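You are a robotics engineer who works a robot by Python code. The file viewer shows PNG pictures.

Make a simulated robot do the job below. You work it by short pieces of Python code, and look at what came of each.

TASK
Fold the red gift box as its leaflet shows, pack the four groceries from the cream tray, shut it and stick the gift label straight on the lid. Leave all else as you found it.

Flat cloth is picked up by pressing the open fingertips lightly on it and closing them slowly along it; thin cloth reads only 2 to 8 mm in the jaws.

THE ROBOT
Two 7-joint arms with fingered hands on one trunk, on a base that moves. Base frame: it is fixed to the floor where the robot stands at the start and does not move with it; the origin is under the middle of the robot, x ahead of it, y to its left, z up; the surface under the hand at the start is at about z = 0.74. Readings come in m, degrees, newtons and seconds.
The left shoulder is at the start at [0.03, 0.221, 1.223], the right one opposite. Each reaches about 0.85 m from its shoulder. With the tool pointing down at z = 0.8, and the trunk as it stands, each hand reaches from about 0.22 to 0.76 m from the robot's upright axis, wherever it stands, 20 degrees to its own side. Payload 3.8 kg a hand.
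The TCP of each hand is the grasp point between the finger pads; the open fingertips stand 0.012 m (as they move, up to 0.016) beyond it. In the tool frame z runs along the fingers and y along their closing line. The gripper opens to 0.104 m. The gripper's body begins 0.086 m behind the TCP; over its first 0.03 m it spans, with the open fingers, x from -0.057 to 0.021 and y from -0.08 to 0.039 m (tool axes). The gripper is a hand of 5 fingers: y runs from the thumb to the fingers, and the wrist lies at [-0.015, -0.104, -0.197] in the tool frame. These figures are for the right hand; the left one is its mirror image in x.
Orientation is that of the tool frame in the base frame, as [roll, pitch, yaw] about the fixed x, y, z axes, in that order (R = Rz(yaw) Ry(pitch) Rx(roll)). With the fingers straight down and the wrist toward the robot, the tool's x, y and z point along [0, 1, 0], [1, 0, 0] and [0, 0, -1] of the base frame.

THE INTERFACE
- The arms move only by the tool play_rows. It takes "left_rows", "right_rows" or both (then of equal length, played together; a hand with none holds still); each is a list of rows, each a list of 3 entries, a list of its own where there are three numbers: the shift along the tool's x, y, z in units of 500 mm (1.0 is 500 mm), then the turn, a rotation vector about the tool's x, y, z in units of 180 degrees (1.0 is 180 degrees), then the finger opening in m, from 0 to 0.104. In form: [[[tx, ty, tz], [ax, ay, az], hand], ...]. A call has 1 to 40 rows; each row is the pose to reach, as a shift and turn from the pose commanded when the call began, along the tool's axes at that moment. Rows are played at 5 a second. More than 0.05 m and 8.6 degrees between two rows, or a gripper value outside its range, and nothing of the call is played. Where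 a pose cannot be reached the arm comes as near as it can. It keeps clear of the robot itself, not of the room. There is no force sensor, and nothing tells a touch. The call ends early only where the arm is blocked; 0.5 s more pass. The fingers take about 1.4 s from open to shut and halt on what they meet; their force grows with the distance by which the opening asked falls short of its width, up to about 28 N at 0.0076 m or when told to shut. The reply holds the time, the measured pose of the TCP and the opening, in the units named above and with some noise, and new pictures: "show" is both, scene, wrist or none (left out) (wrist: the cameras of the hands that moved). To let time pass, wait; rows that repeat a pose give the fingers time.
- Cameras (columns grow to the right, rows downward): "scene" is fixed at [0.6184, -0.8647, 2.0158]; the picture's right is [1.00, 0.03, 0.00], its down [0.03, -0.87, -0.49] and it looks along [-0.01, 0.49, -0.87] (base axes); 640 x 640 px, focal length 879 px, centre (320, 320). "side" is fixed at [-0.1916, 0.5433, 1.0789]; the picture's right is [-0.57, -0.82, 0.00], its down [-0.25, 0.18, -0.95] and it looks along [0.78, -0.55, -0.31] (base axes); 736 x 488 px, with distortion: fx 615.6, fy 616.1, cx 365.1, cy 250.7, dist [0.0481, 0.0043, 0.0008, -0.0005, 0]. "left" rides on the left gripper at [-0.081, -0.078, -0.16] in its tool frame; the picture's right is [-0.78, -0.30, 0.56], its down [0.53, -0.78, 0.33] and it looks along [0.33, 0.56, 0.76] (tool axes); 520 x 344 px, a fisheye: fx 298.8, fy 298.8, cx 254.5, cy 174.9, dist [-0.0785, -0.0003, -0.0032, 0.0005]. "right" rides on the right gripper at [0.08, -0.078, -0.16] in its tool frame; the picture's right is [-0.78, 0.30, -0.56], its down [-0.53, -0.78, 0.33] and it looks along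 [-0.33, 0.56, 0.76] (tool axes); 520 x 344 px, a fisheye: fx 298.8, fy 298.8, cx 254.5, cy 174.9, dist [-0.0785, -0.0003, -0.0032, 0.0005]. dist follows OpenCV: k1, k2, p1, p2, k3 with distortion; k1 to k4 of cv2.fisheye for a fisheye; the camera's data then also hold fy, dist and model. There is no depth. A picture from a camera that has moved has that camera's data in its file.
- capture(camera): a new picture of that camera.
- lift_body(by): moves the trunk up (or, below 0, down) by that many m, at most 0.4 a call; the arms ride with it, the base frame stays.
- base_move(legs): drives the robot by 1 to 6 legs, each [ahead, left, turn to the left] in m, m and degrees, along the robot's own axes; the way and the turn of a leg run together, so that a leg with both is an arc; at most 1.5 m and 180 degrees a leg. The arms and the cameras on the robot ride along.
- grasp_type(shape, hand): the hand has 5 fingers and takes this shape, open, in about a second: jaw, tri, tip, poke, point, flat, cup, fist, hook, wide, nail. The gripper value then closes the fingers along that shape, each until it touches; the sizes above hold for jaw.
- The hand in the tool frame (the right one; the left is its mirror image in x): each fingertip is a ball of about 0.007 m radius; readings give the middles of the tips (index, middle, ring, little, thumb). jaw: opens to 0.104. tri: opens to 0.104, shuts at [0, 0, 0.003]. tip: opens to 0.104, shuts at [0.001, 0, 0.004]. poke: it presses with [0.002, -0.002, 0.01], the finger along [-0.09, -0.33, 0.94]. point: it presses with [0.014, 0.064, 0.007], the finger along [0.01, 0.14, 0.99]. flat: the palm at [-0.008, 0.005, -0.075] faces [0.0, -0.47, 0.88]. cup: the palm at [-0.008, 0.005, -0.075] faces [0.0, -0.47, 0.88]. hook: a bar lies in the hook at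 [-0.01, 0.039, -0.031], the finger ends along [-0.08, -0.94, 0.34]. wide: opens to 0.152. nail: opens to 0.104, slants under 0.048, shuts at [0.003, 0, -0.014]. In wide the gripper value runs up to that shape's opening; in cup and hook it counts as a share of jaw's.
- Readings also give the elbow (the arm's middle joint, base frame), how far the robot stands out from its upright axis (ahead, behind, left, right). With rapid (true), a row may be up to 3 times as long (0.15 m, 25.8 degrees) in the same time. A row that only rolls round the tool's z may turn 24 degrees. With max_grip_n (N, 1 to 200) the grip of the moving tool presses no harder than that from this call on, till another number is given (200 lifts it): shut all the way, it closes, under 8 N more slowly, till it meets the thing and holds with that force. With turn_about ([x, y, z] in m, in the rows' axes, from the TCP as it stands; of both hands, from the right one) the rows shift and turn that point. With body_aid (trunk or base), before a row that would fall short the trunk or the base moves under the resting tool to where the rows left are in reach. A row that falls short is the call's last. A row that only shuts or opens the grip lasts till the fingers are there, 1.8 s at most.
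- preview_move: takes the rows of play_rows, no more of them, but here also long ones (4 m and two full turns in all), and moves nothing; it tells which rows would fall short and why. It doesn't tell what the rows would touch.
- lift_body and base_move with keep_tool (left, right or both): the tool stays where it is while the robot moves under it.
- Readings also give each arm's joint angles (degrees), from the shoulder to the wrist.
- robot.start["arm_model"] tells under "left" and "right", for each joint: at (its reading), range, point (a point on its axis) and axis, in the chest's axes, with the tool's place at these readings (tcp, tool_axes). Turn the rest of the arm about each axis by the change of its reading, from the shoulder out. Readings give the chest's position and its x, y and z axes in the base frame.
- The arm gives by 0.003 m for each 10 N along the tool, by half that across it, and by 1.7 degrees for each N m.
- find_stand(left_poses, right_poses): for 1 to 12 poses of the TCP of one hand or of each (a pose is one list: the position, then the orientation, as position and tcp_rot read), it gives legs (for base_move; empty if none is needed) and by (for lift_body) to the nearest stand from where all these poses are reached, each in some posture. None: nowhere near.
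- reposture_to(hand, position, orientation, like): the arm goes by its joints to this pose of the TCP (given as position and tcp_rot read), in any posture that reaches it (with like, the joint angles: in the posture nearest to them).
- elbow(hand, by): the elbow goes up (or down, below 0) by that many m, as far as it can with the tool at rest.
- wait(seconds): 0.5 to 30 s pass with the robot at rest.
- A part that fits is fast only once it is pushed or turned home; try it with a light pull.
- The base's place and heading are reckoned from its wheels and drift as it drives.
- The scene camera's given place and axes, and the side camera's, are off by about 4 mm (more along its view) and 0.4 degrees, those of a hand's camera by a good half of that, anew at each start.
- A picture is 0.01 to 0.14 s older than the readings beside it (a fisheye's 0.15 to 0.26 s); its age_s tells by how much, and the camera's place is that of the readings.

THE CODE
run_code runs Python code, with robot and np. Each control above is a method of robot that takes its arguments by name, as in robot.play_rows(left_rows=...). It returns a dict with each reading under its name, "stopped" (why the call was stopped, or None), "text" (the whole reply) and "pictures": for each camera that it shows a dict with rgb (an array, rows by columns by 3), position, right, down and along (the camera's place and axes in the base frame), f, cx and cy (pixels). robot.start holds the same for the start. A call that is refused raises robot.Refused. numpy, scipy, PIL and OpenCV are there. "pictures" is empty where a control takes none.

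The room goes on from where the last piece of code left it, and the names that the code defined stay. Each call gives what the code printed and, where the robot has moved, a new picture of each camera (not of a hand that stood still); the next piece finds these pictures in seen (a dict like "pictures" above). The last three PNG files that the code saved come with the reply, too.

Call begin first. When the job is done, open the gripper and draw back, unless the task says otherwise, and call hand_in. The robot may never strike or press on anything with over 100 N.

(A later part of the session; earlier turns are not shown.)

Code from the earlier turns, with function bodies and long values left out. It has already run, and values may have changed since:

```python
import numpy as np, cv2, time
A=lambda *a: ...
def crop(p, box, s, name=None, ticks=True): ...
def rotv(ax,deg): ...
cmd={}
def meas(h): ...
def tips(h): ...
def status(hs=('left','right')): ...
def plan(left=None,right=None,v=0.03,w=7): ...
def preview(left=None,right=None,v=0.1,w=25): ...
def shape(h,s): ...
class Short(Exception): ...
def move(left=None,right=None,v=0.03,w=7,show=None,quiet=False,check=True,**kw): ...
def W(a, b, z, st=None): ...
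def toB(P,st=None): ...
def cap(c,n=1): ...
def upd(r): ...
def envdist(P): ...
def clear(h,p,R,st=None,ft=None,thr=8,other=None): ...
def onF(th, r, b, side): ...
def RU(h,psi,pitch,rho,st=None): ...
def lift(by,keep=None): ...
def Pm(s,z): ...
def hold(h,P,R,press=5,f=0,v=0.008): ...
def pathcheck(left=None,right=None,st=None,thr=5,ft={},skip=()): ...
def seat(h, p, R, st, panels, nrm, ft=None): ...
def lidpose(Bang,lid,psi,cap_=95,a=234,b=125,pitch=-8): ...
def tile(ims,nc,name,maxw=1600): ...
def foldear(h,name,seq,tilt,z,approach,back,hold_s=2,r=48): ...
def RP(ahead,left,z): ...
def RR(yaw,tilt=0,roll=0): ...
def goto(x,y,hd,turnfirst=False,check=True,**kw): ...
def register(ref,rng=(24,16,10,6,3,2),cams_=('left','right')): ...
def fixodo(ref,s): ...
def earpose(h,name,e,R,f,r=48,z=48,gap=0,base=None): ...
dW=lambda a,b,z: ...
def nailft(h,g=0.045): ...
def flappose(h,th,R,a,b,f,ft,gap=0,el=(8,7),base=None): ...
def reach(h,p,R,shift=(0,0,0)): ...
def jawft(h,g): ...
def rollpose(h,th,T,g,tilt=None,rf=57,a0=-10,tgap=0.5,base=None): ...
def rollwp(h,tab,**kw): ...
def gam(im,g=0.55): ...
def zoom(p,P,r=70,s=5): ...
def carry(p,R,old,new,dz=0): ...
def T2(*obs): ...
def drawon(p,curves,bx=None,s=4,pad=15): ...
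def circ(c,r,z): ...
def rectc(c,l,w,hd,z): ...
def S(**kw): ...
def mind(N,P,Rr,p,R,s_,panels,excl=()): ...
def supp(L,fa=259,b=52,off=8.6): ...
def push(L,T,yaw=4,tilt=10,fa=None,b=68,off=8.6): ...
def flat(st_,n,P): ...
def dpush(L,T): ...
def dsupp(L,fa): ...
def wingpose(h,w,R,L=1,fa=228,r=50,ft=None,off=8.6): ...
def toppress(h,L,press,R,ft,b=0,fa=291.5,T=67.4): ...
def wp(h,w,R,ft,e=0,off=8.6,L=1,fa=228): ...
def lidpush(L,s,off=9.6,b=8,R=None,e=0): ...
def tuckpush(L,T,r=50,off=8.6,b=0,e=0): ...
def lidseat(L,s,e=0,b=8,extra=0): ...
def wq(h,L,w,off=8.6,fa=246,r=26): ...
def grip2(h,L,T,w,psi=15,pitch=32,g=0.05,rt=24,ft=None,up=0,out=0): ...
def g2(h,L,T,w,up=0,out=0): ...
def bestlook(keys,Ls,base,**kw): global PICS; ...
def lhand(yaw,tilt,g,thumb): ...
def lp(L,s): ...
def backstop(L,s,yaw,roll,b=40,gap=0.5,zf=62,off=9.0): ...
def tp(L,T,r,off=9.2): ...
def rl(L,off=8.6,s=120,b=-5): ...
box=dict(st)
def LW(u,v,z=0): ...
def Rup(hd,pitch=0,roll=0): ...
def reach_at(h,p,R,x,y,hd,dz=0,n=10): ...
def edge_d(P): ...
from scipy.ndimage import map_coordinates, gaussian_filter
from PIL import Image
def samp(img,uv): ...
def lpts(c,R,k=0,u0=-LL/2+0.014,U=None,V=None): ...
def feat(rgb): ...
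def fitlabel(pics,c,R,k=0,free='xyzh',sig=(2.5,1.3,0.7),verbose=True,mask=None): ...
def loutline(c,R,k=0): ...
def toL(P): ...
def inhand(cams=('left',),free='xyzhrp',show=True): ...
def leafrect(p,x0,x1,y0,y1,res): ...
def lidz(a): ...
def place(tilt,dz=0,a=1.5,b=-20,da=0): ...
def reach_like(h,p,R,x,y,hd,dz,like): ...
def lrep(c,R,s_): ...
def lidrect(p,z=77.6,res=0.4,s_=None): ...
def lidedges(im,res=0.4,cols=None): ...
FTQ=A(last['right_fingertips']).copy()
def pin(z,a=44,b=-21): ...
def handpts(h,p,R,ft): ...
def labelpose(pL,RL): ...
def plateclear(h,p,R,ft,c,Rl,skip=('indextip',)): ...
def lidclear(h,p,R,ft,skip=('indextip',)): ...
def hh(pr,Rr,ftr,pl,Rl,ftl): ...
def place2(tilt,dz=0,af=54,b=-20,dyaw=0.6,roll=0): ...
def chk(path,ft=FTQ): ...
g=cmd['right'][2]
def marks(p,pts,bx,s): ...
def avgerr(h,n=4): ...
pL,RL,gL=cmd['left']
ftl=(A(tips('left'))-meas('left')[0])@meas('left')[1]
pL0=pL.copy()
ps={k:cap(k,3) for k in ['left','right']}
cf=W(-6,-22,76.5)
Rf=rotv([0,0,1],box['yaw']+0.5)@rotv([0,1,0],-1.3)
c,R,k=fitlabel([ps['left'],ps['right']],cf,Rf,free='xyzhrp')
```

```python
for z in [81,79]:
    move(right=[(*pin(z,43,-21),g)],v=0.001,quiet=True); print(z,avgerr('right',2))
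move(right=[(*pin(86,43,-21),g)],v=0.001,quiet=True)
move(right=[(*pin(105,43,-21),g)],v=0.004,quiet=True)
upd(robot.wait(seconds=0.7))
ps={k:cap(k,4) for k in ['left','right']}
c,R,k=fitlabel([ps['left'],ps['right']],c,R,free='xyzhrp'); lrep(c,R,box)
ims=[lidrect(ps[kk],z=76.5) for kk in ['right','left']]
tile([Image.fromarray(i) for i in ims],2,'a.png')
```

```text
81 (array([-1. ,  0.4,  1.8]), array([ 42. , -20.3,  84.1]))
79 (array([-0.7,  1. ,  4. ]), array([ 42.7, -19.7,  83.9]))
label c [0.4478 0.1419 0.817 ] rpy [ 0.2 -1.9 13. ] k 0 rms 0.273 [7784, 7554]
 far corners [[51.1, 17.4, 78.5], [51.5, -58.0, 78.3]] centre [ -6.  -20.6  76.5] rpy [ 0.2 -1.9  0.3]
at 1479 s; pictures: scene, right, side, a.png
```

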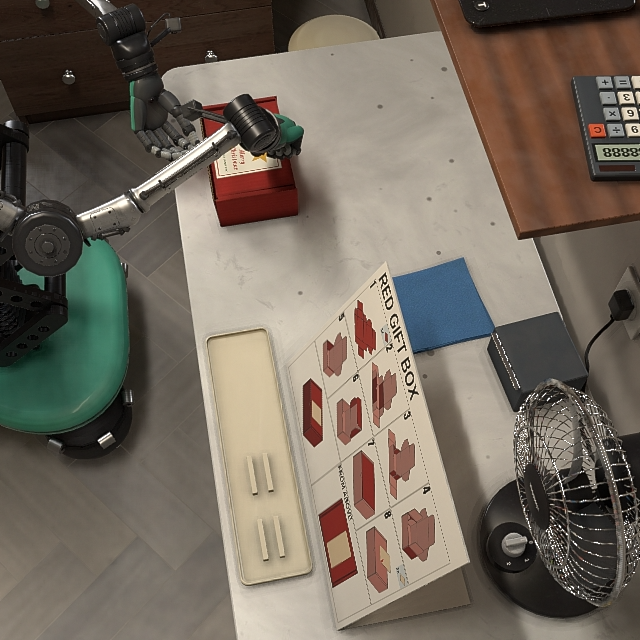

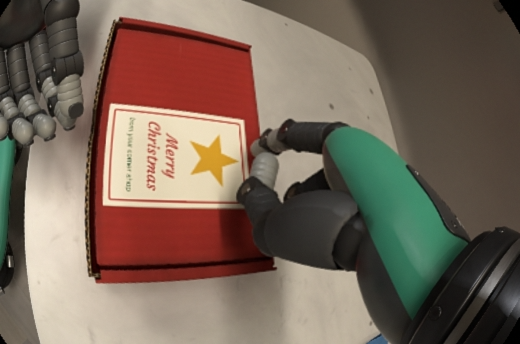

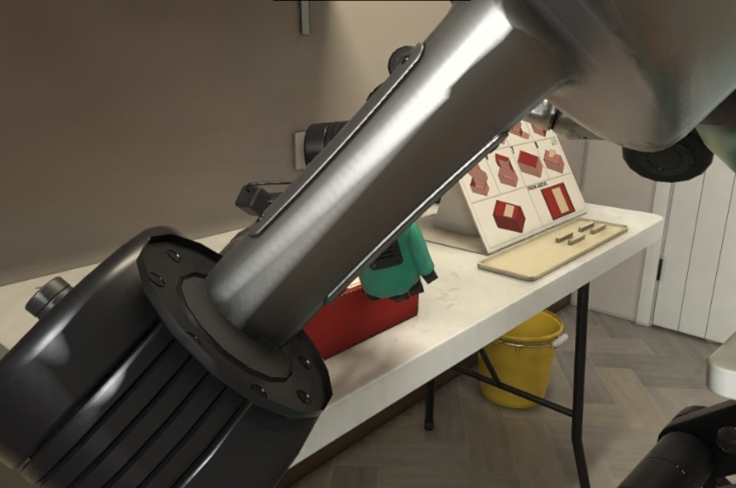

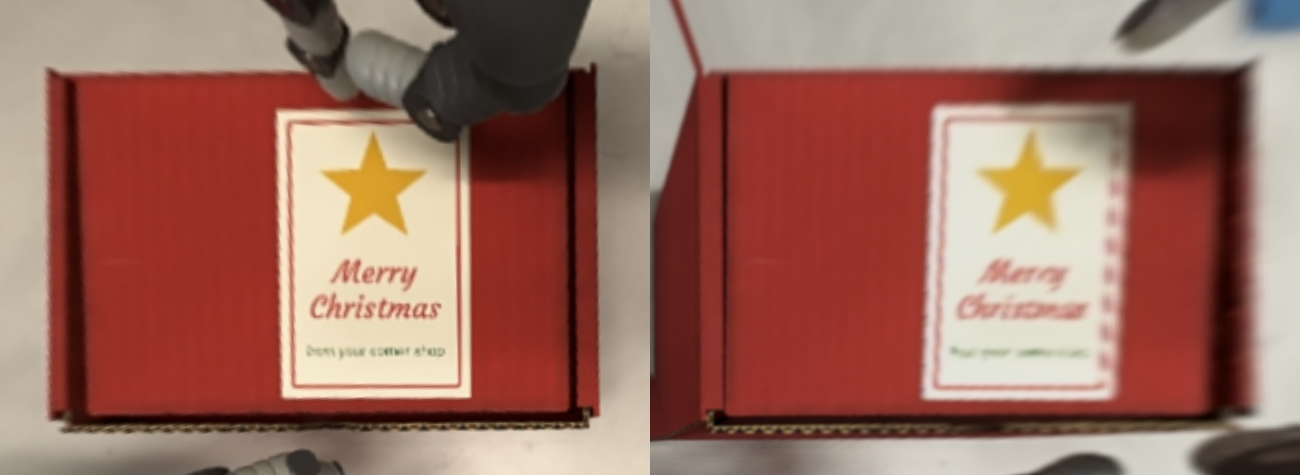

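```python
pL,RL,gL=cmd['left']
move(left=[(pL+dW(-5,20,15),RL,gL),(pL+dW(-5,70,30),RL,gL)],v=0.01)
cL,RLab=c,R
def surf(a): return 78.4-(51-a)*0.033
def press(a,b,target=3.2,maxd=9,hold=1.0):
    z0=surf(a)+6.6
    path=[(*pin(z0+14,a,b),g),(*pin(z0+2,a,b),g)]
    out=plan(None,path,0.02,6)['right']; m=min(hh(p,R,FTQ,cmd['left'][0],cmd['left'][1],ftl) for p,R,g_ in out)
    assert m[0]>10,m
    move(right=path[:1],v=0.012,quiet=True); move(right=path[1:],v=0.004,quiet=True)
    log=[]
    for d in np.arange(3,maxd+.1,1.5):
        move(right=[(*pin(z0-d,a,b),g)],v=0.0012,quiet=True)
        e=(meas('right')[0]-cmd['right'][0])[2]*1000; tz=toB(tips('right')[0])[2]; log.append((float(d),round(float(e),1),round(float(tz-z0),1)))
        if e>target or tz-z0<-5: break
    upd(robot.wait(seconds=hold)); e=(meas('right')[0]-cmd['right'][0])[2]*1000
    print((a,b),log,'held',round(e,1),np.round(toB(tips('right')[0]),1))
    move(right=[(*pin(z0+2,a,b),g)],v=0.002,quiet=True); move(right=[(*pin(z0+14,a,b),g)],v=0.005,quiet=True)
press(-6,-21,hold=2)
upd(robot.wait(seconds=0.7))
ps={k:cap(k,3) for k in ['left','right']}
c,R,k=fitlabel([ps['left'],ps['right']],c,R,free='xyzhrp'); lrep(c,R,box)
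```

```text
L p [0.3373 0.2    0.8814] rpy [-105.2  -15.3 -128.7] g 0.0105 err mm [0.5 1.1 0.5] deg [-0.2  0.2 -0.2] J [36, 46, -49, 121, -120, 61, 12]
(-6, -21) [(3.0, -0.0, -2.8), (4.5, 1.0, -2.9), (6.0, 2.8, -2.2), (7.5, 4.1, -2.2)] held 4.0 [ -4.5 -20.4  80.9]
label c [0.448  0.1412 0.815 ] rpy [ 0.9 -1.8 13.2] k 0 rms 0.381 [6513, 4749]
 far corners [[51.0, 17.0, 76.9], [51.7, -58.4, 75.7]] centre [ -6.  -21.3  74.5] rpy [ 0.9 -1.8  0.5]
at 1493 s; pictures: scene, right, left, side
```

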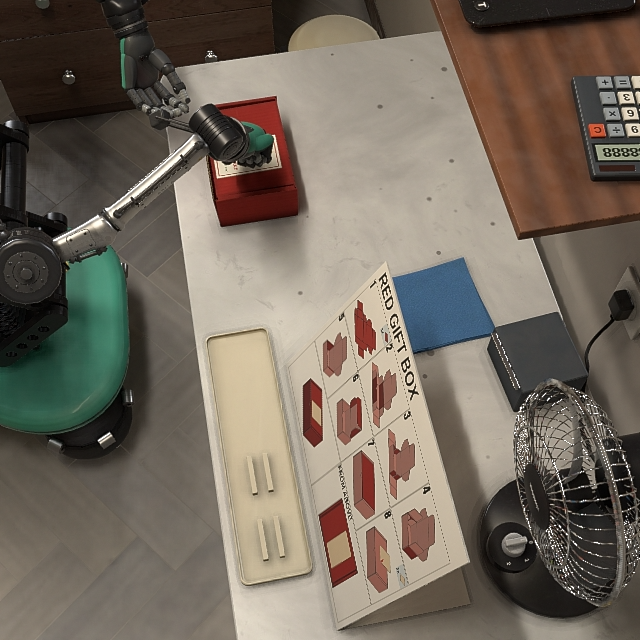

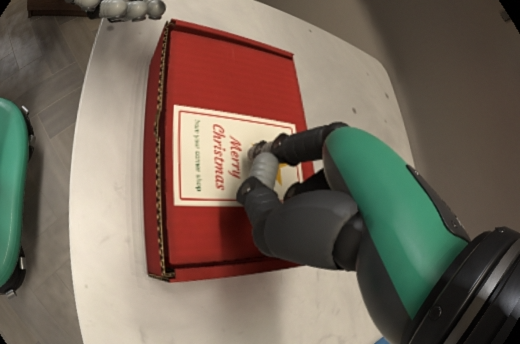

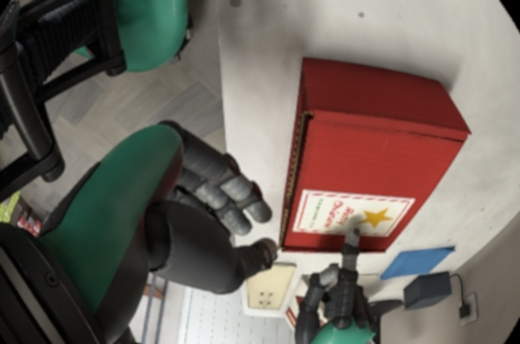

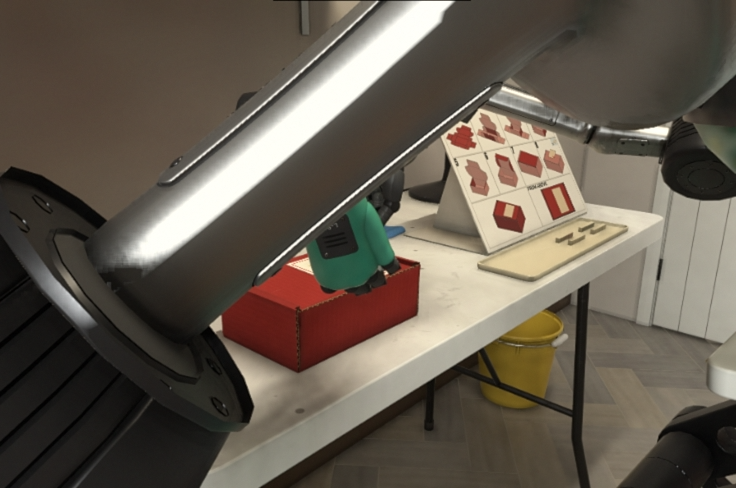

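```python
for a,b in [(-6,6),(17,6),(41,6),(41,-48),(17,-48),(17,-21),(-6,-48),(-29,-48),(-53,-48),(-53,-21),(-29,-21),(-29,6),(-53,6)]:
    press(a,b,target=2.6,hold=1.0)
move(right=[(*pin(150,20,-40),g)],v=0.012)
upd(robot.wait(seconds=0.7))
ps={k:cap(k,4) for k in ['left','right']}
c,R,k=fitlabel([ps['left'],ps['right']],c,R,free='xyzhrp'); lrep(c,R,box)
ims=[lidrect(ps[kk],z=76) for kk in ['right','left']]
tile([Image.fromarray(i) for i in ims],2,'a.png')
```

```text
(-6, 6) [(3.0, 0.4, 0.2), (4.5, 2.3, -1.0), (6.0, 2.3, -2.4), (7.5, 4.3, -1.7)] held 4.3 [-4.5  6.2 81.3]
(17, 6) [(3.0, 0.7, -1.8), (4.5, 1.8, -0.7), (6.0, 3.2, -2.4)] held 2.5 [17.7  5.6 83. ]
(41, 6) [(3.0, 0.8, -0.8), (4.5, 2.1, -1.3), (6.0, 3.3, -1.7)] held 4.1 [40.7  5.3 83.8]
(41, -48) [(3.0, 1.4, -0.5), (4.5, 2.4, -0.6), (6.0, 1.8, -2.5), (7.5, 3.5, -2.3)] held 3.2 [ 41.7 -46.9  81.9]
(17, -48) [(3.0, 0.9, -1.2), (4.5, 2.3, -1.7), (6.0, 2.8, -0.9)] held 2.8 [ 16.6 -47.2  82. ]
(17, -21) [(3.0, 2.5, -0.5), (4.5, 3.8, -0.2)] held 3.6 [ 16.9 -20.8  83.5]
(-6, -48) [(3.0, 0.8, -2.0), (4.5, 1.8, -2.1), (6.0, 1.9, -3.2), (7.5, 3.5, -1.2)] held 3.6 [ -6.1 -46.4  80.3]
(-29, -48) [(3.0, 0.7, -0.7), (4.5, 2.2, -1.3), (6.0, 2.7, -1.3)] held 2.7 [-29.2 -48.   80.2]
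(-53, -48) [(3.0, -0.6, -3.4), (4.5, 1.3, -2.7), (6.0, 2.5, -2.7), (7.5, 3.5, -2.8)] held 3.7 [-54.1 -49.2  79.6]
(-53, -21) [(3.0, -0.1, -2.7), (4.5, 1.2, -2.7), (6.0, 2.7, -2.4)] held 2.5 [-52.7 -22.3  79. ]
(-29, -21) [(3.0, 0.8, -1.9), (4.5, 0.0, -2.4), (6.0, 1.2, -2.6), (7.5, 2.6, -3.5)] held 4.2 [-29.8 -20.8  79.5]
(-29, 6) [(3.0, 0.2, -2.5), (4.5, 1.5, -1.7), (6.0, 3.3, -0.2)] held 3.7 [-30.5   4.5  81.6]
(-53, 6) [(3.0, 0.6, -1.9), (4.5, 2.0, -1.6), (6.0, 2.5, -1.4), (7.5, 3.4, -3.5)] held 3.2 [-54.    5.8  79.3]
R p [0.4723 0.0644 0.8968] rpy [-175.1   -0.2  162.7] g 0.0 err mm [-0.3 -0.8  0.6] deg [0.2 0.2 0.1] J [50, 28, -31, 86, 63, -85, -33]
label c [0.4484 0.1422 0.8152] rpy [ 1.2 -2.1 12.8] k 0 rms 0.308 [7901, 7736]
 far corners [[51.9, 17.4, 77.6], [52.1, -58.0, 76.1]] centre [ -5.3 -20.4  74.7] rpy [ 1.2 -2.1  0.2]
at 1603 s; pictures: scene, right, side, a.png
```

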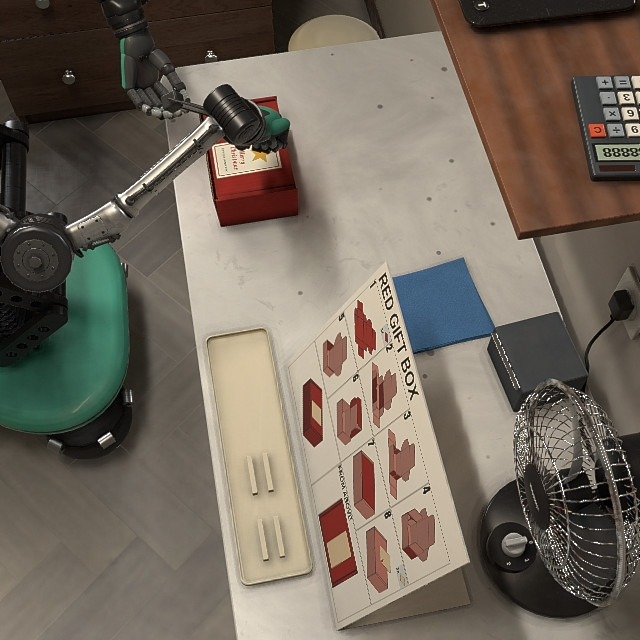

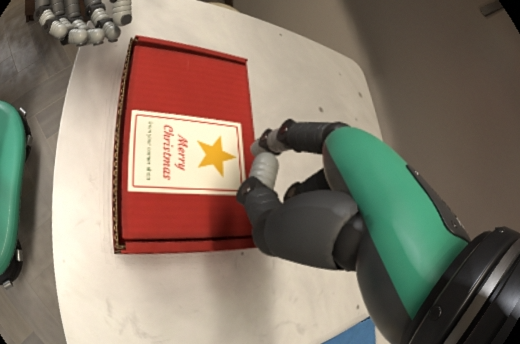

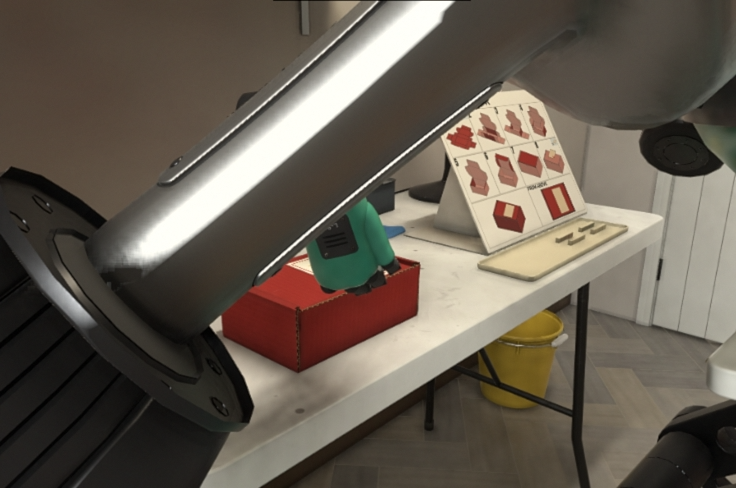

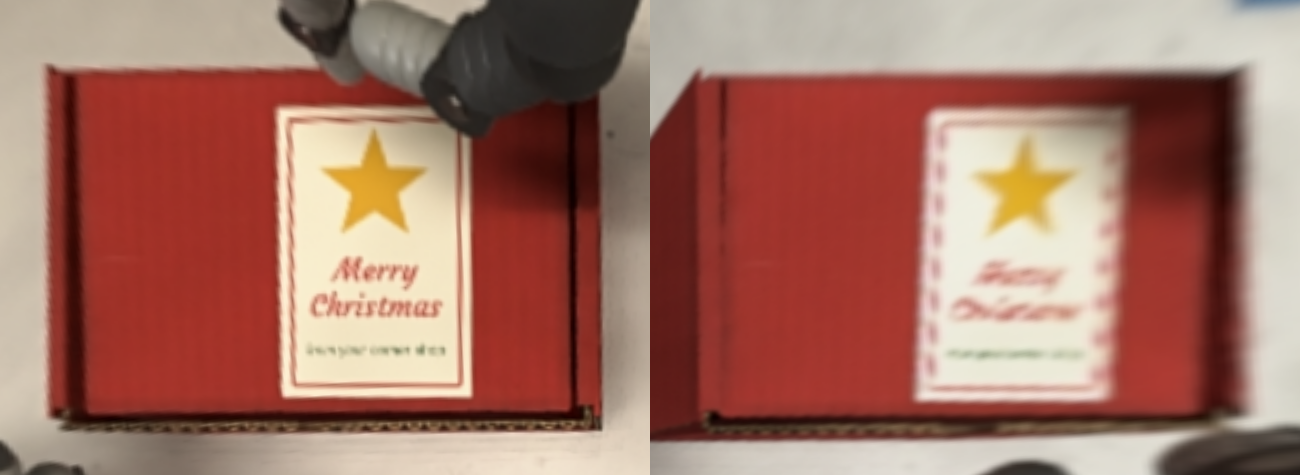

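```python
before=lidrect(cap('right',6),z=76)
a,b=-20,-21; z0=surf(a)+6.6
move(right=[(*pin(z0+14,a,b),g)],v=0.012,quiet=True); move(right=[(*pin(z0+2,a,b),g)],v=0.004,quiet=True)
move(right=[(*pin(z0-4,a,b),g)],v=0.0012,quiet=True); print(avgerr('right',2))
move(right=[(*pin(z0-4,a+7,b),g)],v=0.001,quiet=True); print(avgerr('right',2))
move(right=[(*pin(z0+3,a+7,b),g)],v=0.002,quiet=True); move(right=[(*pin(z0+14,a+7,b),g)],v=0.005,quiet=True)
move(right=[(*pin(150,20,-40),g)],v=0.012)
upd(robot.wait(seconds=0.7))
pr_=cap('right',6); after=lidrect(pr_,z=76)
def prof(im):
    f=im.astype(float); gch=gaussian_filter(f[...,1],0.8); red=gaussian_filter((f[...,0]-f[...,1])/(f.sum(2)+10),0.8)
    def cross(v,t,lo,hi):
        s=v[lo:hi]-t; i=np.where(s[:-1]*s[1:]<0)[0]; return [round(float((lo+k+s[k]/(s[k]-s[k+1]))*0.4),1) for k in i]
    col=red[:,150:200].mean(1); col2=gch[:,297:310].mean(1); row=gch[235:250].mean(0); row2=red[235:250].mean(0)
    return 'lid back',cross(col,0.17,30,110),'label far',cross(col2,130,85,130)[:1],'label near',cross(col2,130,375,415)[-1:],'label sides',cross(row,130,260,500)[:1],cross(row,130,260,500)[-1:],'box sides',cross(row2,0.17,20,70)[:1],cross(row2,0.17,585,640)[-1:]
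print(prof(before)); print(prof(after))
tile([Image.fromarray(before),Image.fromarray(after)],2,'a.png')
```

```text
(array([-0.4, -1. ,  0.7]), array([-20.2, -21. ,  80.1]))
(array([-1.1, -1.2,  2.2]), array([-14.5, -21.2,  81.9]))
R p [0.471  0.064  0.8969] rpy [-175.    -0.2  162.7] g 0.0 err mm [-1.6 -1.2  0.7] deg [0.1 0.2 0.1] J [50, 28, -31, 86, 63, -85, -33]
('lid back', [27.9], 'label far', [42.5], 'label near', [158.9], 'label sides', [111.3], [188.2], 'box sides', [19.4], [240.2])
('lid back', [28.7], 'label far', [43.2], 'label near', [159.0], 'label sides', [114.5], [191.0], 'box sides', [23.3], [242.5])
at 1614 s; pictures: scene, side, a.png
```

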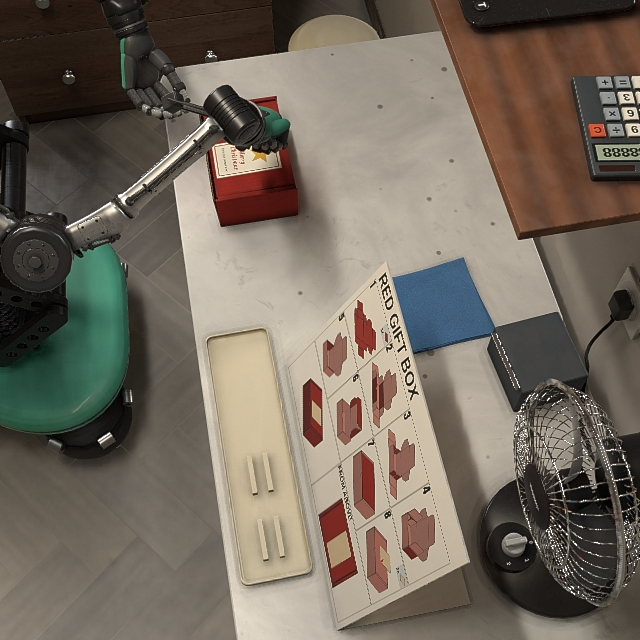

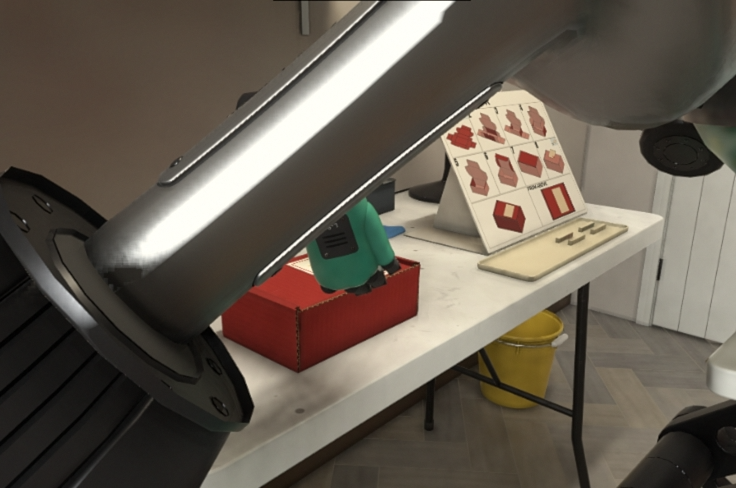

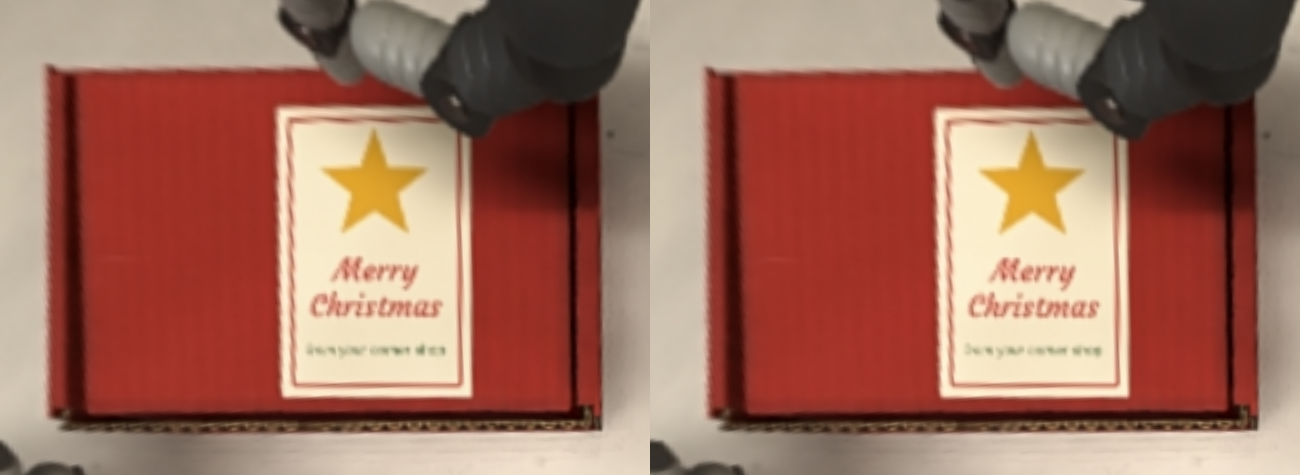

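```python
pr,Rr,_=cmd['right']; pL,RL,gL=cmd['left']
move(right=[(pr+dW(-20,-60,40),Rr,g),(pr+dW(-60,-130,80),Rr,g)],v=0.015)
try:
    move(left=[(pL+dW(0,40,60),RL,gL),(pL+dW(10,110,130),RL,gL)],v=0.015)
except Short as e: print(e)
print(np.round([toB(t) for t in tips('left')]),np.round([toB(t) for t in tips('right')]))
```

```text
R p [ 0.4416 -0.0777  0.9764] rpy [-175.1   -0.1  162.7] g 0.0 err mm [-0.9 -2.9  0.2] deg [0.1 0.1 0.1] J [45, 46, -15, 97, 78, -96, -37]
L p [0.3229 0.3105 1.0106] rpy [-105.3  -15.2 -128.4] g 0.0105 err mm [ 0.5  2.1 -0.3] deg [-0.1  0.2  0.1] J [40, 66, -30, 127, -89, 68, 3]
[[ -88.  172.  257.]
 [-102.  162.  261.]
 [-115.  155.  266.]
 [-135.  157.  270.]
 [ -84.  168.  281.]] [[ -41. -171.  231.]
 [ -54. -240.  295.]
 [ -41. -249.  300.]
 [ -30. -256.  303.]
 [ -59. -196.  260.]]
at 1620 s; pictures: scene, right, left, side
```

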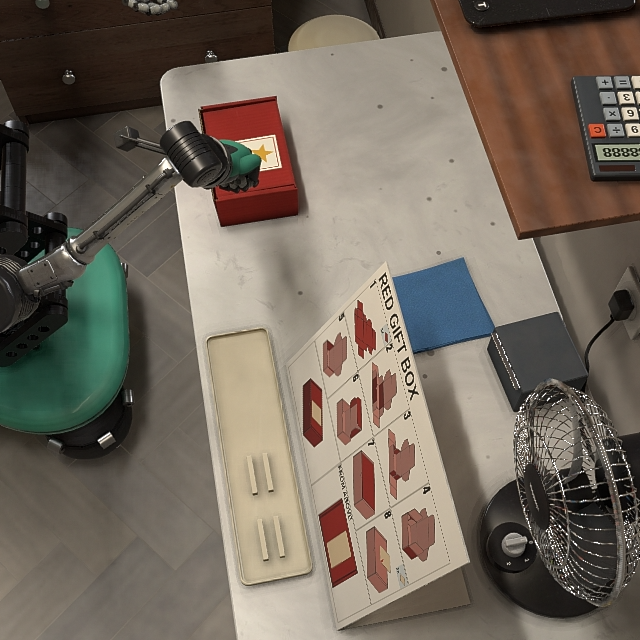

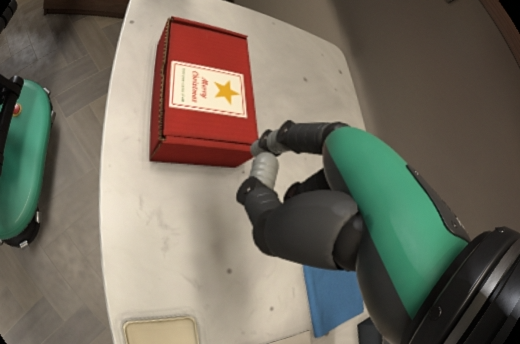

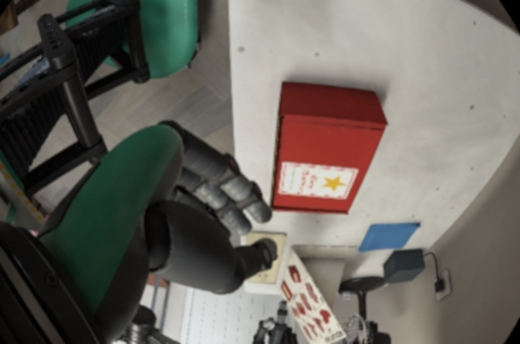

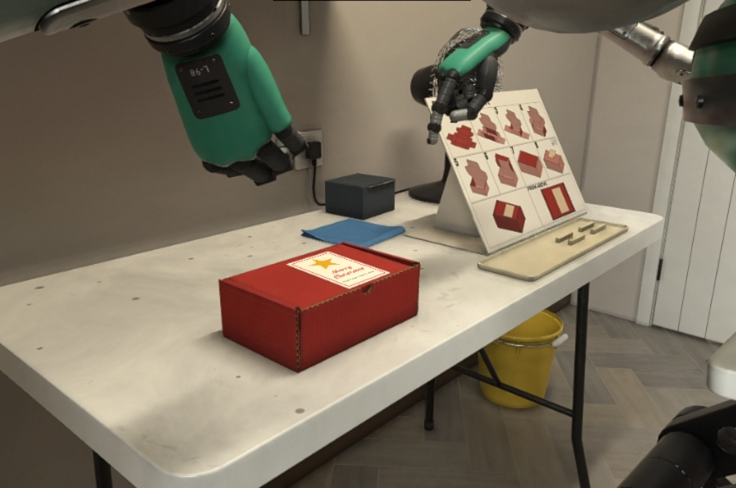

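```python
pL,RL,gL=cmd['left']; move(left=[(pL,RL,0.104)],max_grip_n=200)
pr,Rr,_=cmd['right']
try: move(right=[(pr+dW(-50,-70,10),Rr,g)],v=0.015)
except Short as e: print(e)
shape('right','jaw')
upd(robot.wait(seconds=15))
s=cap('scene',6); sd=cap('side',6)
s0=robot.start['pictures']['scene']['rgb']; sd0=robot.start['pictures']['side']['rgb']
tile([Image.fromarray(np.uint8(s0)),Image.fromarray(np.uint8(s['rgb'])),Image.fromarray(np.uint8(sd0)),Image.fromarray(np.uint8(sd['rgb']))],2,'a.png')
tile([crop(sd,(205,225,435,385),5),crop(s,(185,80,315,240),5)],2,'b.png',maxw=2000)
status(['left','right'])
```

```text
L p [0.3231 0.3104 1.0105] rpy [-105.3  -15.2 -128.4] g 0.104 err mm [ 0.7  2.  -0.4] deg [-0.1  0.2  0.1] J [40, 66, -30, 127, -89, 68, 3]
R p [ 0.4093 -0.1568  0.9861] rpy [-175.1   -0.1  162.7] g 0.0 err mm [ 0.2 -2.7 -0.1] deg [0.1 0.1 0.1] J [32, 56, -2, 101, 86, -98, -43]
L p [0.3231 0.3104 1.0105] rpy [-105.3  -15.2 -128.4] g 0.1021 err mm [ 0.7  2.  -0.4] deg [-0.1  0.2  0.1] J [40, 66, -30, 127, -89, 68, 3]
R p [ 0.4095 -0.1563  0.986 ] rpy [-175.    -0.1  162.7] g 0.0967 err mm [ 0.4 -2.2 -0.2] deg [0.  0.1 0.1] J [33, 56, -2, 101, 86, -98, -43]
at 1640 s; pictures: scene, right, left, side, a.png, b.png
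```

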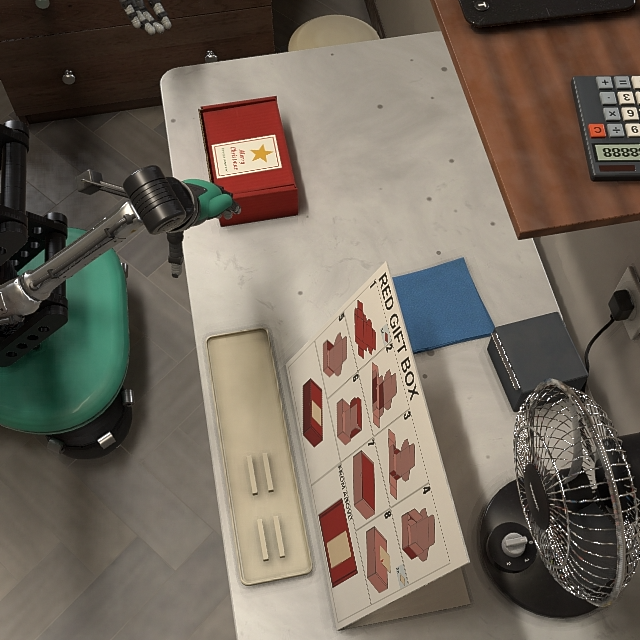

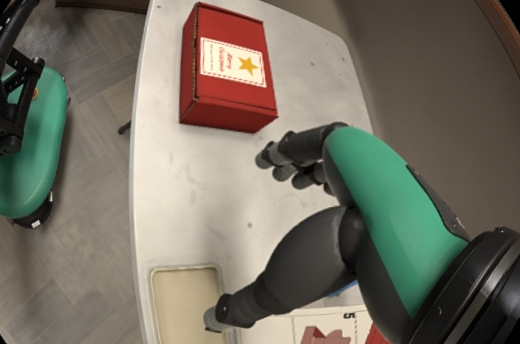

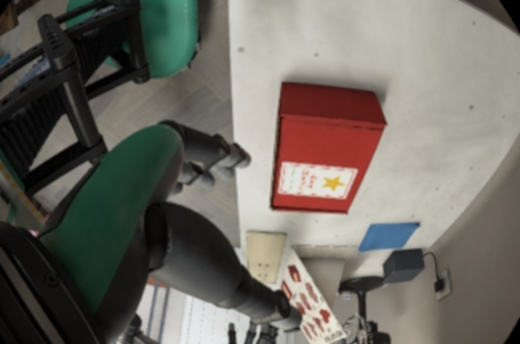

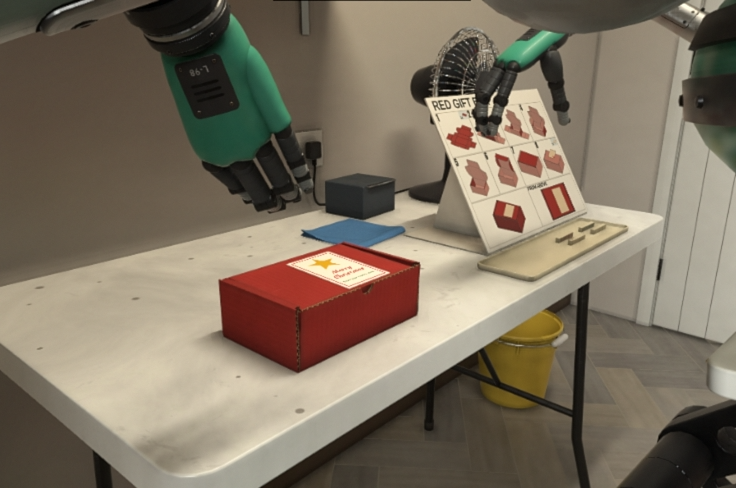

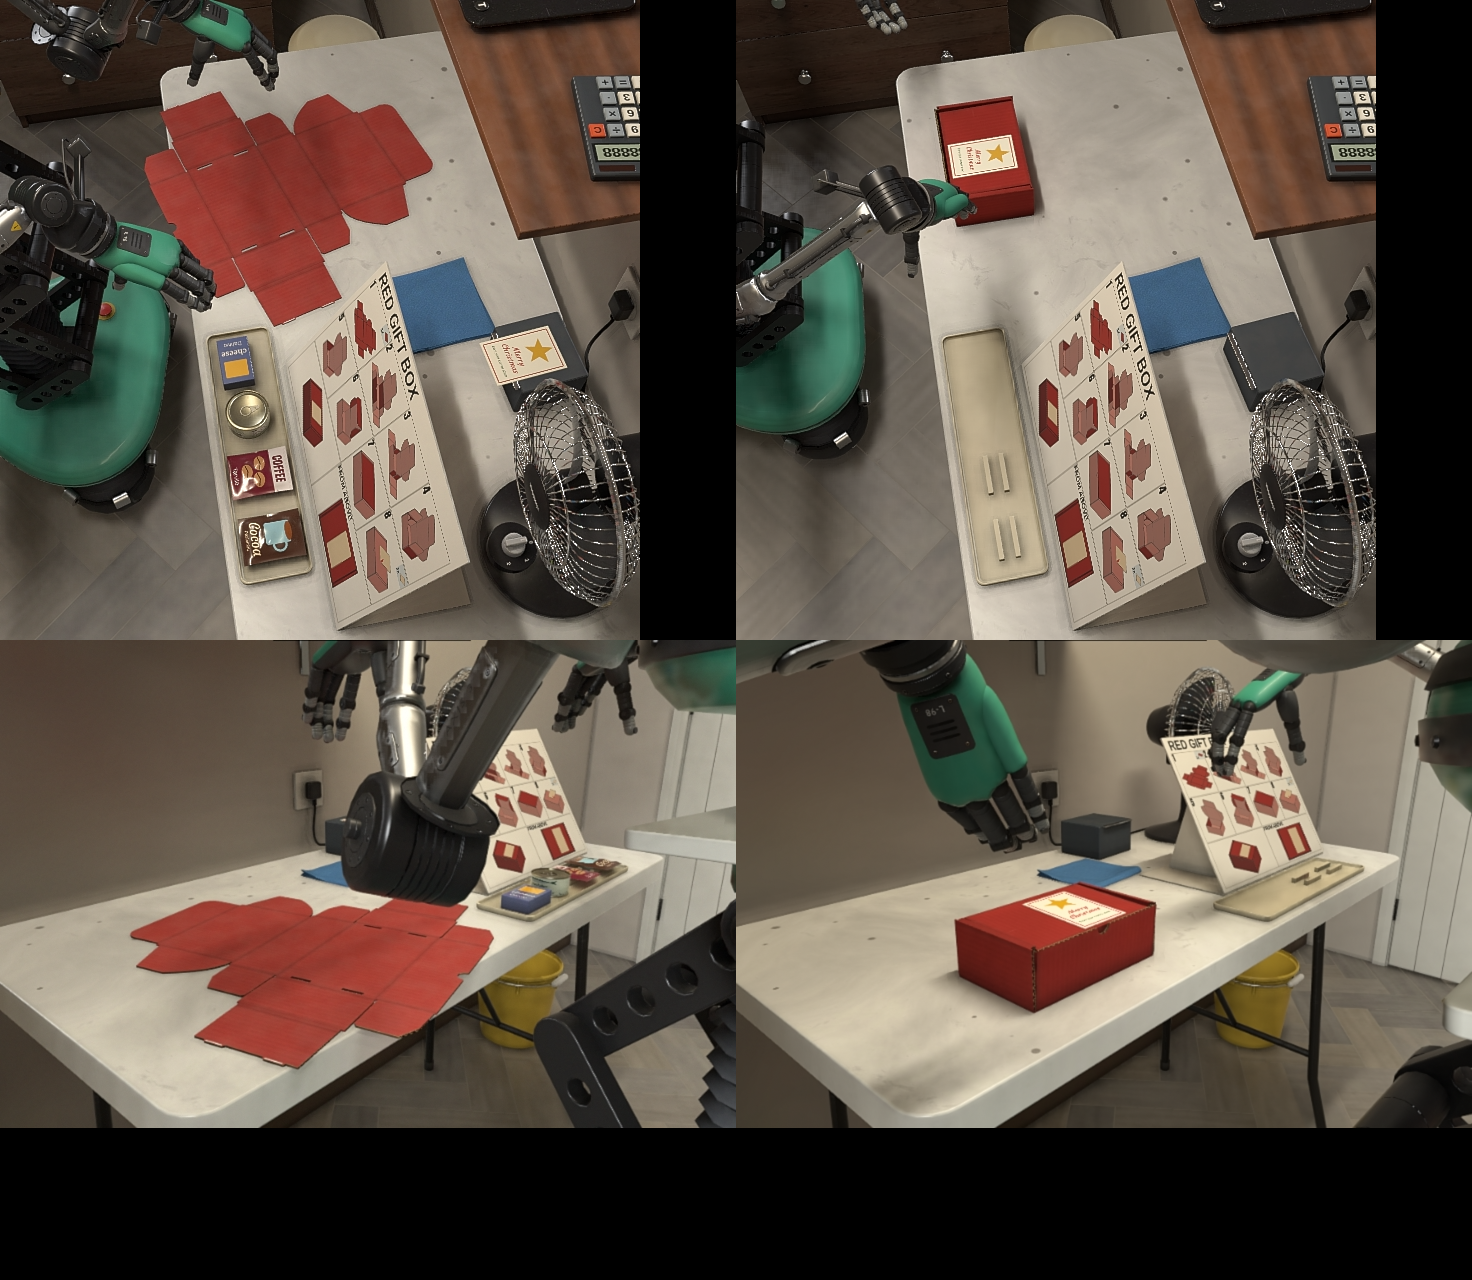

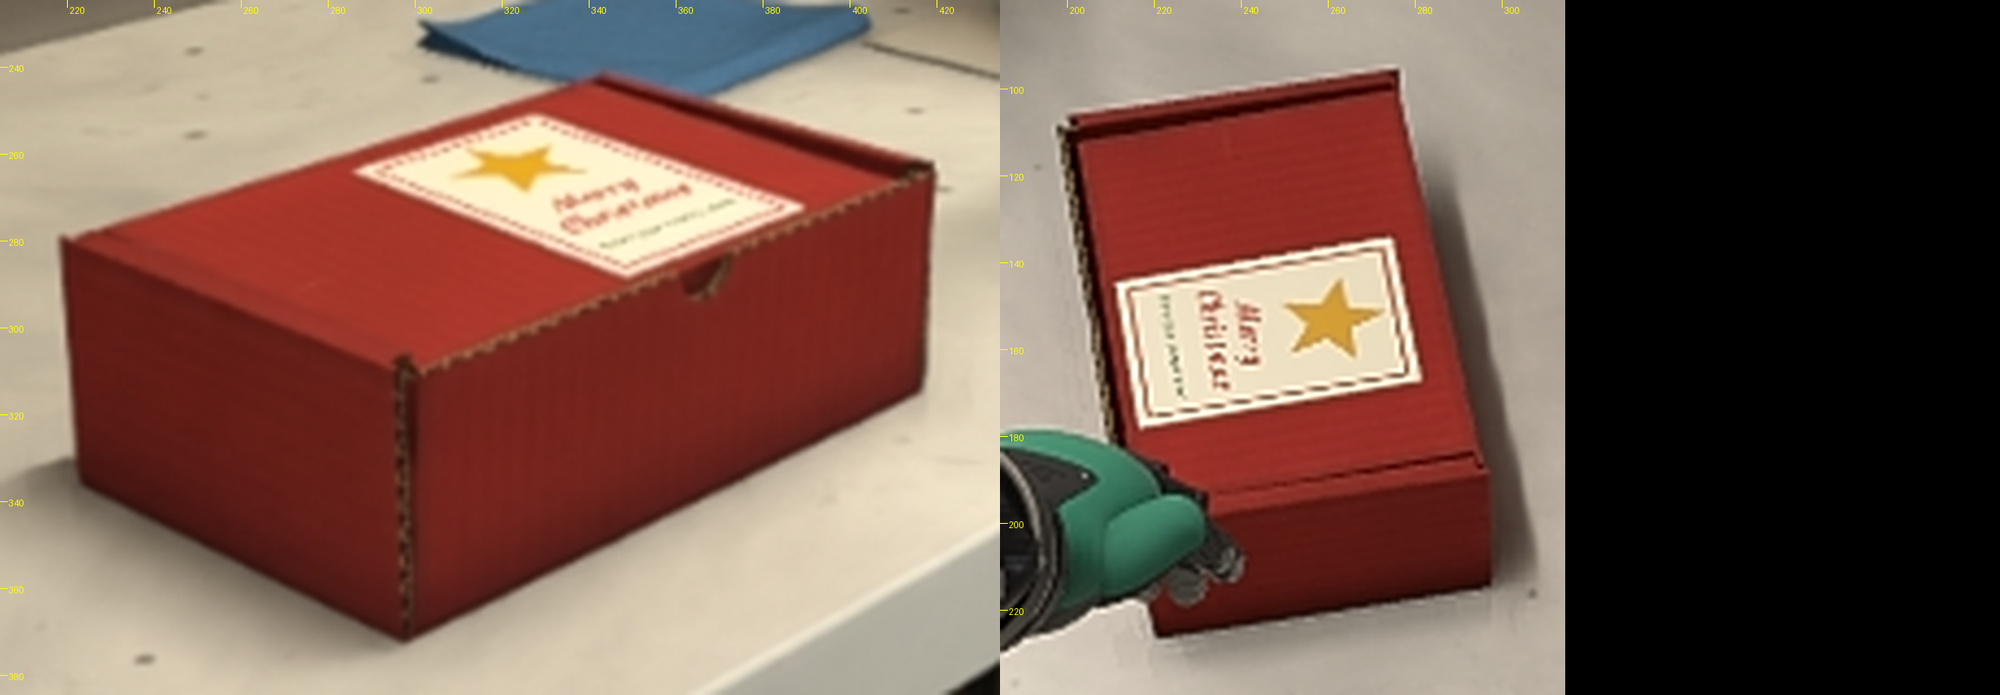

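Request:
hand_in()

```text
Handed in.
```

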